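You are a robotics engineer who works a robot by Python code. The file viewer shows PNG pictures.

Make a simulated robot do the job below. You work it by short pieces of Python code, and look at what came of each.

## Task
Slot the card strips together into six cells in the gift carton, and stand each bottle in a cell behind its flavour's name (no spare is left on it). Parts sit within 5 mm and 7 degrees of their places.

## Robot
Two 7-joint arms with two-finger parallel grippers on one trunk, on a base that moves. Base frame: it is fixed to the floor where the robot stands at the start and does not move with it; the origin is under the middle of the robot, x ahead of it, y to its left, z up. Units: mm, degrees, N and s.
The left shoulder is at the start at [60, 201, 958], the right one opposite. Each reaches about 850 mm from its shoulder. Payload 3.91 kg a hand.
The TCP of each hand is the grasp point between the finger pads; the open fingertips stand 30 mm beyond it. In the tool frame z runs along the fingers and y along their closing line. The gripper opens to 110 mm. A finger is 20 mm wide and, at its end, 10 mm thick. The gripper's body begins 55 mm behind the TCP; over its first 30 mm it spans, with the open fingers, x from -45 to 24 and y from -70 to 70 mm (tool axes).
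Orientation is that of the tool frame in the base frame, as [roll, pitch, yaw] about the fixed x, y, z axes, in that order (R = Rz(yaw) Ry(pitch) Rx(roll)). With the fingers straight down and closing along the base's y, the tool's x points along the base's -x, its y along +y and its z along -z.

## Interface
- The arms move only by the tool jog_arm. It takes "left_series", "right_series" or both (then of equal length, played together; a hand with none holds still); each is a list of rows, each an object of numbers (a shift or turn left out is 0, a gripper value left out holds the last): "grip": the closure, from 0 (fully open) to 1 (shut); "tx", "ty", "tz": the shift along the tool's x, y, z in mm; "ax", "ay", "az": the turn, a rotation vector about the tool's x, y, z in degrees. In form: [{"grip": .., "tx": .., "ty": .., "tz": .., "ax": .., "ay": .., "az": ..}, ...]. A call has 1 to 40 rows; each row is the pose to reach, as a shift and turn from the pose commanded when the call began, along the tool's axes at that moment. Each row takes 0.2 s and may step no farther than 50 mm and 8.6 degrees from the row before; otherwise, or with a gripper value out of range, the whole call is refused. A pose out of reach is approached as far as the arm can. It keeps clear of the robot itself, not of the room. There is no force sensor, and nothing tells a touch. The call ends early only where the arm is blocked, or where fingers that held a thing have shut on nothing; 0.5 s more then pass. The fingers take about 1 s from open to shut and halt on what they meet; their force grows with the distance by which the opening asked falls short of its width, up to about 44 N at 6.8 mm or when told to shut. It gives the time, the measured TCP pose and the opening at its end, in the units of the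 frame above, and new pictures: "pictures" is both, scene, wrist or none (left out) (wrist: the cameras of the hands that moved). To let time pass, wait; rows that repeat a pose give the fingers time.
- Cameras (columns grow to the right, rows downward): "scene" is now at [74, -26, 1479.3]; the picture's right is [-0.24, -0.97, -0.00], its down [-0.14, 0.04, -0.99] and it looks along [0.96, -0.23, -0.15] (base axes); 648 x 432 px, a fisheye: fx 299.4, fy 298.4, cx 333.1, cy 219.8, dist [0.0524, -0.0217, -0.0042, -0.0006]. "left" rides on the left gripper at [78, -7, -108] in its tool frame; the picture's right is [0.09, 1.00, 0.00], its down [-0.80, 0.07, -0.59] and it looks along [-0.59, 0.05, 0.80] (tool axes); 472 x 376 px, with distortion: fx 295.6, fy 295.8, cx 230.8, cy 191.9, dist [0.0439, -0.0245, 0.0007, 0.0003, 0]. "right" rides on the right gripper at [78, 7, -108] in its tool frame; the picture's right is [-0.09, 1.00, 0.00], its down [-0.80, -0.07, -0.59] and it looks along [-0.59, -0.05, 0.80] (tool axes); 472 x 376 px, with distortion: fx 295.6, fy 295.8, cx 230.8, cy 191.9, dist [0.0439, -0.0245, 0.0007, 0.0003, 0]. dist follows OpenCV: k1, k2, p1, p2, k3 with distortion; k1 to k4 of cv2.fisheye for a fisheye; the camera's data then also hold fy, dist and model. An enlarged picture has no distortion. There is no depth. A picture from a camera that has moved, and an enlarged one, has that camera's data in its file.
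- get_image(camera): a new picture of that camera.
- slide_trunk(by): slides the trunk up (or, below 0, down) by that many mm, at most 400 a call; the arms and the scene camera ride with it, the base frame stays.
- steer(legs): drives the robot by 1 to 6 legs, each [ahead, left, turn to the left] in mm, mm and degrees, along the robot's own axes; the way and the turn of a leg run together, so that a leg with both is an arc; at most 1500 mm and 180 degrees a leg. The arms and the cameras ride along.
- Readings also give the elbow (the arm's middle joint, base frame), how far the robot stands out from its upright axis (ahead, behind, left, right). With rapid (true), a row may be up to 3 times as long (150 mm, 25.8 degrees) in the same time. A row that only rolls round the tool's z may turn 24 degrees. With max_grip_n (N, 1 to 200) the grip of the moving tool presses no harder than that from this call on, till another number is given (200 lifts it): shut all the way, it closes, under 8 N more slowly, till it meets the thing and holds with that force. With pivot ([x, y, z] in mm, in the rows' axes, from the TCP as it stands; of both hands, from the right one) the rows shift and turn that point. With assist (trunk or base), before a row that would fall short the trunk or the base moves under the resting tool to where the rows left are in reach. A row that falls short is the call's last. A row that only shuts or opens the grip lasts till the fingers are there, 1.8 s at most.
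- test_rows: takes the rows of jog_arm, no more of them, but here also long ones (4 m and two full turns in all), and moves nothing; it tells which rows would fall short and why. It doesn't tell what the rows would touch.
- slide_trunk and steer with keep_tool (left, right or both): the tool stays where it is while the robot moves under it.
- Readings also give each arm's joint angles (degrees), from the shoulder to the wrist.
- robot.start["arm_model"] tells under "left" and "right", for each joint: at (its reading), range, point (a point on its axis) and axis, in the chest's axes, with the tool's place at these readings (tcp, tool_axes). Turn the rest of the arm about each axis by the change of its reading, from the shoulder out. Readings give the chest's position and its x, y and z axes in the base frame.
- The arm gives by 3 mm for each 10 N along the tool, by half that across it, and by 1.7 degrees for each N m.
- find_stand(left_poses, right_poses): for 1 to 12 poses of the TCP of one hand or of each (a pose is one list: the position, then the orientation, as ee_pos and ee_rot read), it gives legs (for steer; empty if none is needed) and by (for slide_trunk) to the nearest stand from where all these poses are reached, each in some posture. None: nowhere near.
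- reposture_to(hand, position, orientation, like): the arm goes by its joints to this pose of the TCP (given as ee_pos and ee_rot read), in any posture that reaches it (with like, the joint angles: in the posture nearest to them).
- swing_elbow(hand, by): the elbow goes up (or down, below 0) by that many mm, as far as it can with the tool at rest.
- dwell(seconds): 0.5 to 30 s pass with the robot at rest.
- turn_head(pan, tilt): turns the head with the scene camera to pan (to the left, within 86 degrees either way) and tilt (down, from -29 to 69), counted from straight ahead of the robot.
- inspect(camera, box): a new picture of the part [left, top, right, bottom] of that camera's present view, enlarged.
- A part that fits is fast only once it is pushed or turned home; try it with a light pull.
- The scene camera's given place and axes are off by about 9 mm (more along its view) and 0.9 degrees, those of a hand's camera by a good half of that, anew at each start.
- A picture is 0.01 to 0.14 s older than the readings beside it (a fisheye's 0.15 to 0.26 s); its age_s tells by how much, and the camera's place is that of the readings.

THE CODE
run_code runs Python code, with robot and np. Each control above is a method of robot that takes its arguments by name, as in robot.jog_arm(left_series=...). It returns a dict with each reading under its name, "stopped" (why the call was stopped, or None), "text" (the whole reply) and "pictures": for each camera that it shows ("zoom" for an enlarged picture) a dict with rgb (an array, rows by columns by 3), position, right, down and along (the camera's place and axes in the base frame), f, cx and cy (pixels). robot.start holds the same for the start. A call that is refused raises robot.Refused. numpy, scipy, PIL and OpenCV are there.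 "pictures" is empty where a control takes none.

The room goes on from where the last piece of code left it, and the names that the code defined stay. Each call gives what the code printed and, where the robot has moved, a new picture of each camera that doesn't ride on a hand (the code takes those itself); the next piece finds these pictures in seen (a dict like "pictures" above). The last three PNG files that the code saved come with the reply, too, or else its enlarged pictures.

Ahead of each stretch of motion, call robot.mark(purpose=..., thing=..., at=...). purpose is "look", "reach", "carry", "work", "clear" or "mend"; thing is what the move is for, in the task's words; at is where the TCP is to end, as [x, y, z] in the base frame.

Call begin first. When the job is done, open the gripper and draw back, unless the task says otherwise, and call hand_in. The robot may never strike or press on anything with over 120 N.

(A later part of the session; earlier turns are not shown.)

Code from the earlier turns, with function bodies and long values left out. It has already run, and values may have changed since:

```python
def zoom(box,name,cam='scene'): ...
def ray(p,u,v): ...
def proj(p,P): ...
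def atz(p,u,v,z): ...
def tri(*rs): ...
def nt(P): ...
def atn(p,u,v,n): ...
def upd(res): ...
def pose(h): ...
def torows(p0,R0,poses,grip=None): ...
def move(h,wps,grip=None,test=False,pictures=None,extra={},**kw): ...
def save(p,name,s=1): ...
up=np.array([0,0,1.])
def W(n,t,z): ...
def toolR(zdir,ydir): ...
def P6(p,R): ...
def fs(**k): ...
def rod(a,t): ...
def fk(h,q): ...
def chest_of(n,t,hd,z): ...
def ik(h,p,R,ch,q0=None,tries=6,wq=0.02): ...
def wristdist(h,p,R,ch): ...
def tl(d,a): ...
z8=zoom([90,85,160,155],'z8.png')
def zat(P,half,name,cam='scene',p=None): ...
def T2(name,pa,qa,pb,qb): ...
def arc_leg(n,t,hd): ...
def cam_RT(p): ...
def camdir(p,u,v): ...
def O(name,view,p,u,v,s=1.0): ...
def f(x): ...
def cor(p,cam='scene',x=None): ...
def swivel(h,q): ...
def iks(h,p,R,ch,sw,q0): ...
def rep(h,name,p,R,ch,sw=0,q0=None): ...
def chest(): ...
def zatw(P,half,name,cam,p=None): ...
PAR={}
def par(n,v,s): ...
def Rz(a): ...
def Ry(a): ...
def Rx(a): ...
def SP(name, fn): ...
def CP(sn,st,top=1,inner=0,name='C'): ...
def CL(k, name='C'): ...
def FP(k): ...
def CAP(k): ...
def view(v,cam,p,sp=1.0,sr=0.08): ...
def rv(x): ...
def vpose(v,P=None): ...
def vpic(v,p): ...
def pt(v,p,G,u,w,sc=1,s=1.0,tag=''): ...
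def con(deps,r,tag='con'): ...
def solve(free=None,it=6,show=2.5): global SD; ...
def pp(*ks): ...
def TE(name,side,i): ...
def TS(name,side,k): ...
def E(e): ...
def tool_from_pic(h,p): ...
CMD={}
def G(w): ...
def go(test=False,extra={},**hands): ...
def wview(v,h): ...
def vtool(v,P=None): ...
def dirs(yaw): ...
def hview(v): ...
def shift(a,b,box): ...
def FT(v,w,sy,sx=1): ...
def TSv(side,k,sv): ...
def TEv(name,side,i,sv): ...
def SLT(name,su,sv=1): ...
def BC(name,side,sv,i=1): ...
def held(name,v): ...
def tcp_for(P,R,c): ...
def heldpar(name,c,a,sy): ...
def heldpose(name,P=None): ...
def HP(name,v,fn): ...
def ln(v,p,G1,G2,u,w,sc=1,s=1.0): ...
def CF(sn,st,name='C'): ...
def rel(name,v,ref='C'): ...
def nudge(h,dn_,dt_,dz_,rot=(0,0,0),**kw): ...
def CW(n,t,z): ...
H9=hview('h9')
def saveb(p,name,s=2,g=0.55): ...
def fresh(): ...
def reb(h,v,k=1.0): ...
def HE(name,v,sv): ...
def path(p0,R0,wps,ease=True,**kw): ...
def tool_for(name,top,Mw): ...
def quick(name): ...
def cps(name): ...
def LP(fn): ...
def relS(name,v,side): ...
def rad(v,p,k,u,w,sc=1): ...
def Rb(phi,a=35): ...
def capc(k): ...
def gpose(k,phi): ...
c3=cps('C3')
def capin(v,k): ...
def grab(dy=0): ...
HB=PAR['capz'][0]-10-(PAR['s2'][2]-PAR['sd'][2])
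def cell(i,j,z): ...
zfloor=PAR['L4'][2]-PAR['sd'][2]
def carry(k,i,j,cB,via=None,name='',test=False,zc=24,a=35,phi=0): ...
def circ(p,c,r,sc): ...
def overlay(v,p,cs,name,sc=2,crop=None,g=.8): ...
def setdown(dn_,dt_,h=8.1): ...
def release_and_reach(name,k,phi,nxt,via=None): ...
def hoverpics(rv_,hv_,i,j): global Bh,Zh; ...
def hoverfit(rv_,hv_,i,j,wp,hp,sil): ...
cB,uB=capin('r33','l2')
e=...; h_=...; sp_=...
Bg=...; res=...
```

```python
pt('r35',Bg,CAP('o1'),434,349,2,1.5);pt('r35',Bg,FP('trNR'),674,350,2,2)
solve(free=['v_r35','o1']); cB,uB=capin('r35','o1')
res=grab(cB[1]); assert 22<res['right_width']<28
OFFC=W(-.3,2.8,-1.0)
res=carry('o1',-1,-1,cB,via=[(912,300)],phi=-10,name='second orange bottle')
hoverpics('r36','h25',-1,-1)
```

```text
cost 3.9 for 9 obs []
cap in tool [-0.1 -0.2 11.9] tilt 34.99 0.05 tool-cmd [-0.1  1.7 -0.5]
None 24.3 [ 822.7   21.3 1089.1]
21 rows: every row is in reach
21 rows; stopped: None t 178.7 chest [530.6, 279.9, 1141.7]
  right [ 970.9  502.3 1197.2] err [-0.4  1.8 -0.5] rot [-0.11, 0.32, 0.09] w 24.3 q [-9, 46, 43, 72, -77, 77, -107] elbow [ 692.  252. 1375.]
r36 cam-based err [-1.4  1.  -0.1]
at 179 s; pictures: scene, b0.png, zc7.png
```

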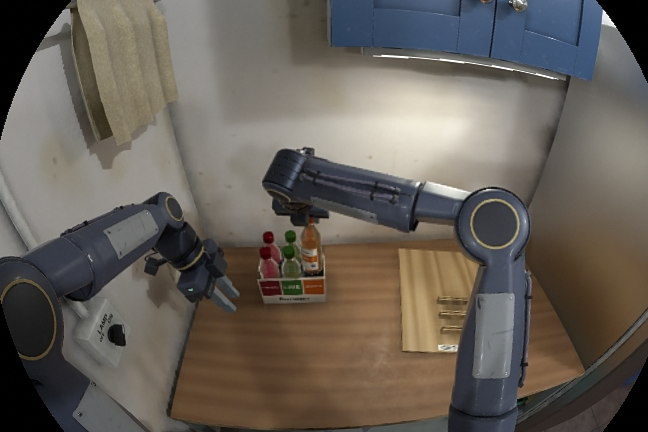

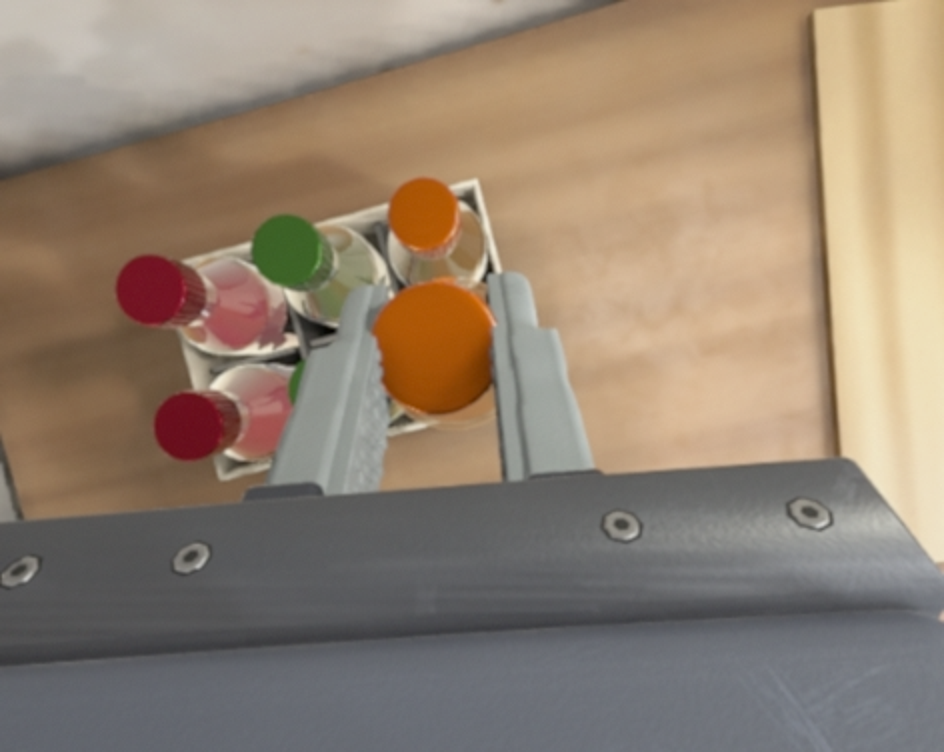

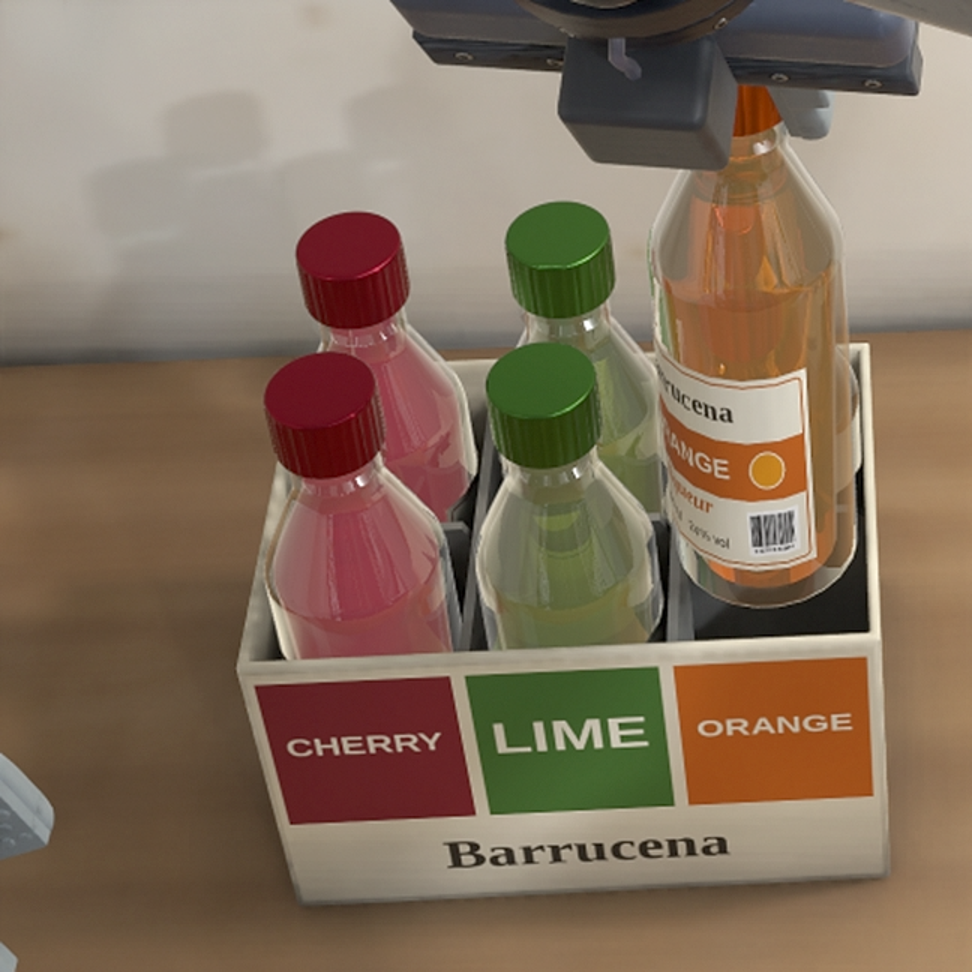

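```python
e,h_,sp_=hoverfit('r36','h25',-1,-1,dict(BR=(477,179),FL=(218,480)),dict(FL=(236,669),FR=(880,642),BR=(870,344),la=(254,686),lf=(867,657),lg=(874,796),ld=(289,825)),[(857,536),(846,568),(812,596),(764,608),(718,598),(688,574)])
if abs(e).max()<3 and sp_<1.3 and setdown(-e[0],-e[1],h_):
    p,R=CMD['right']; end=W(945,345,1225)
    robot.mark(purpose="clear",thing="second orange bottle",at=end.tolist())
    res=upd(robot.jog_arm(right_series=[dict(grip=G(46))])); print(res['stopped'],res['right_width'])
    ps=path(p,R,[(p+up*85,R,22),(end,R)],blend=30); rr=torows(p,R,ps)
    for r_ in rr[5:]: r_['grip']=0.0
    rl=[dict(grip=G(26)) for _ in rr[:5]]+[dict(grip=0.0) for _ in rr[5:]]
    res=upd(robot.jog_arm(right_series=rr,left_series=rl)); CMD['right']=ps[-1]; print(res['stopped'],res['left_width'],res['right_width'],nt(pose('right')[0]))
    Bf=wview('r37','right'); Bz=zoom([2,60,170,230],'b0.png','right'); saveb(Bz,'b0.png',2,.7)
    Hf=hview('h26'); zf=zat(W(1010,562,1015),50,'zc7.png',p=H9); saveb(zf,'zc7.png',1.5,.75)
```

```text
cost 3.4 for 9 obs []
cap [-0.5 -1.2  8.6] foot [-1.6 -1.3  8.7] foot by head [-1.5  0.3] [ 0.4 -0.1 -0.2  0.1 -0.   0.3] tool-cmd [-0.7  1.6 -0.3]
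13 rows; stopped: None t 181.4 chest [531.4, 279.4, 1141.9]
  right [ 971.6  503.5 1081.9] err [-0.9  2.2 -1.7] rot [-0.19, 0.34, 0.13] w 24.3 q [-6, 53, 39, 83, -86, 68, -94] elbow [ 723.  252. 1337.]
None 45.6
None 109.9 109.8 [ 944.2  347.5 1224.5]
r37 cam-based err [-0.7  3.4 -0.9]
at 185 s; pictures: scene, b0.png, zc7.png
```

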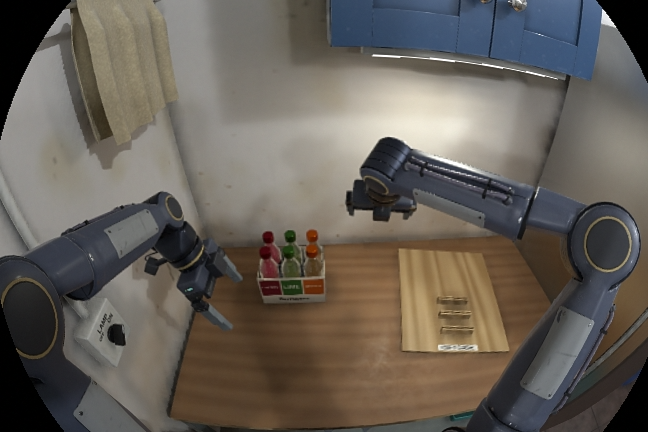

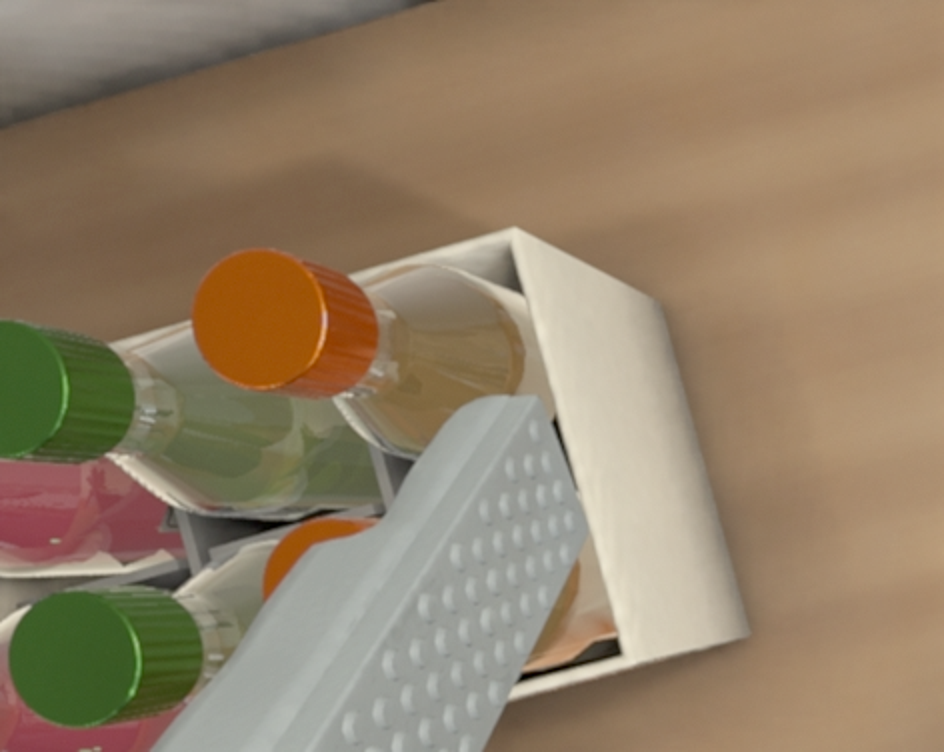

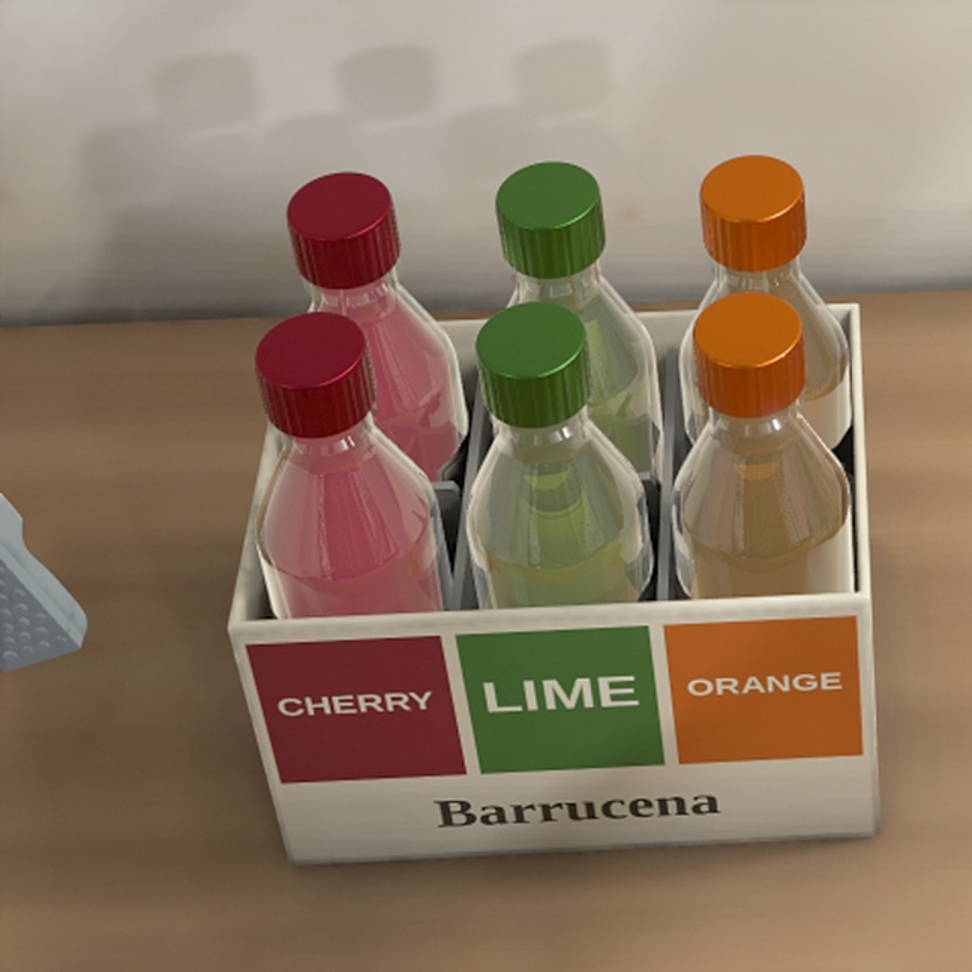

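```python
for k,q in dict(FL=(227,628),FR=(869,601),BR=(859,303),la=(246,645),lf=(856,616),lg=(863,754),ld=(280,783)).items(): pt('h26',zf,c3[k],*q,1.5,1.5)
pt('r37',Bz,c3['BR'],516,227,2,2)
solve(free=['v_h26','v_r37']); q=vpic('h26',zf); zc_=zfloor+HB+10
for (i,j),(u,w) in {(1,1):(340,205),(1,0):(548,195),(1,-1):(752,188),(-1,1):(311,349),(-1,0):(531,339),(-1,-1):(748,329)}.items():
    print(i,j,nt(atz(q,(u+.5)/1.5-.5,(w+.5)/1.5-.5,zc_)-cell(i,j,zc_))[:2])
for (i,j),a_,b_ in [((1,-1),(752,188),(260,318)),((-1,0),(531,339),(75,657))]:
    X,e=tri(ray(q,a_[0]/1.5-.17,a_[1]/1.5-.17),ray(vpic('r37',Bz),b_[0]/2-.25,b_[1]/2-.25)); print('3D',i,j,nt(X-cell(i,j,zc_)),e)
print('long strip vs carton',PAR['L4'][:4]-PAR['C3'],'carton moved',PAR['C3']-PAR['C'])
zs=zoom([70,290,150,375],'zs.png'); save(z8,'z8.png')
```

```text
cost 3.3 for 8 obs []
1 1 [ 1.1 -0.1]
1 0 [ 1.7 -1.1]
1 -1 [ 1.  -1.4]
-1 1 [0.8 0.4]
-1 0 [ 1.  -0.4]
-1 -1 [ 1.3 -0.6]
3D 1 -1 [ 0.3 -1.5  0.4] [0.2, 0.2]
3D -1 0 [ 1.  -0.5 -0.2] [0.2, 0.2]
long strip vs carton [  0.   -0.5 -10.4   0. ] carton moved [-0.2 -0.7  0.   0.2]
at 185 s; pictures: zs.png, z8.png
```

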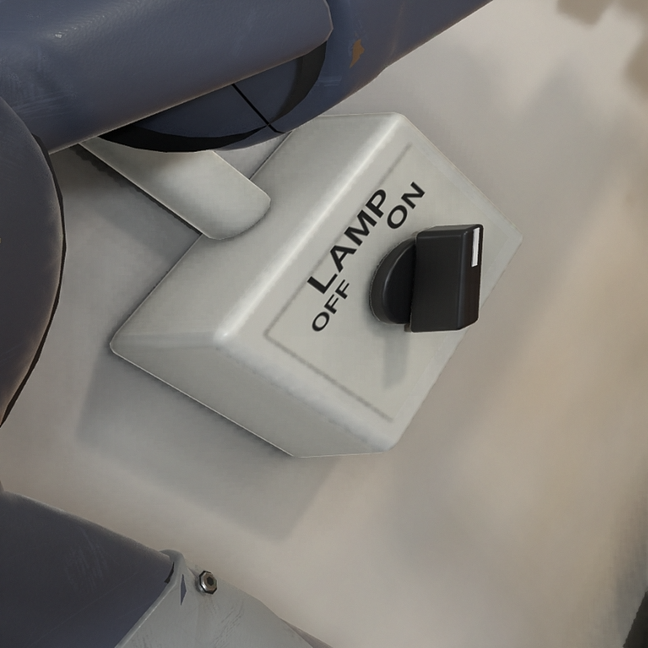

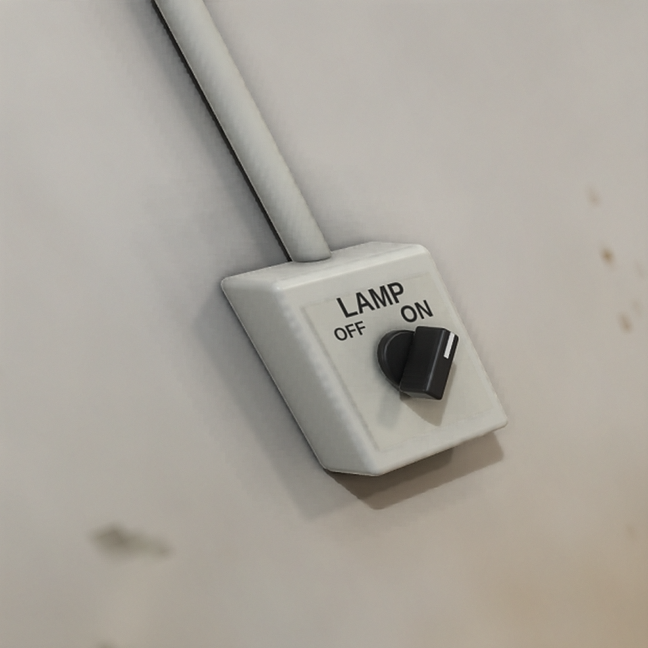

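Request:
hand_in()

```text
Handed in.
```

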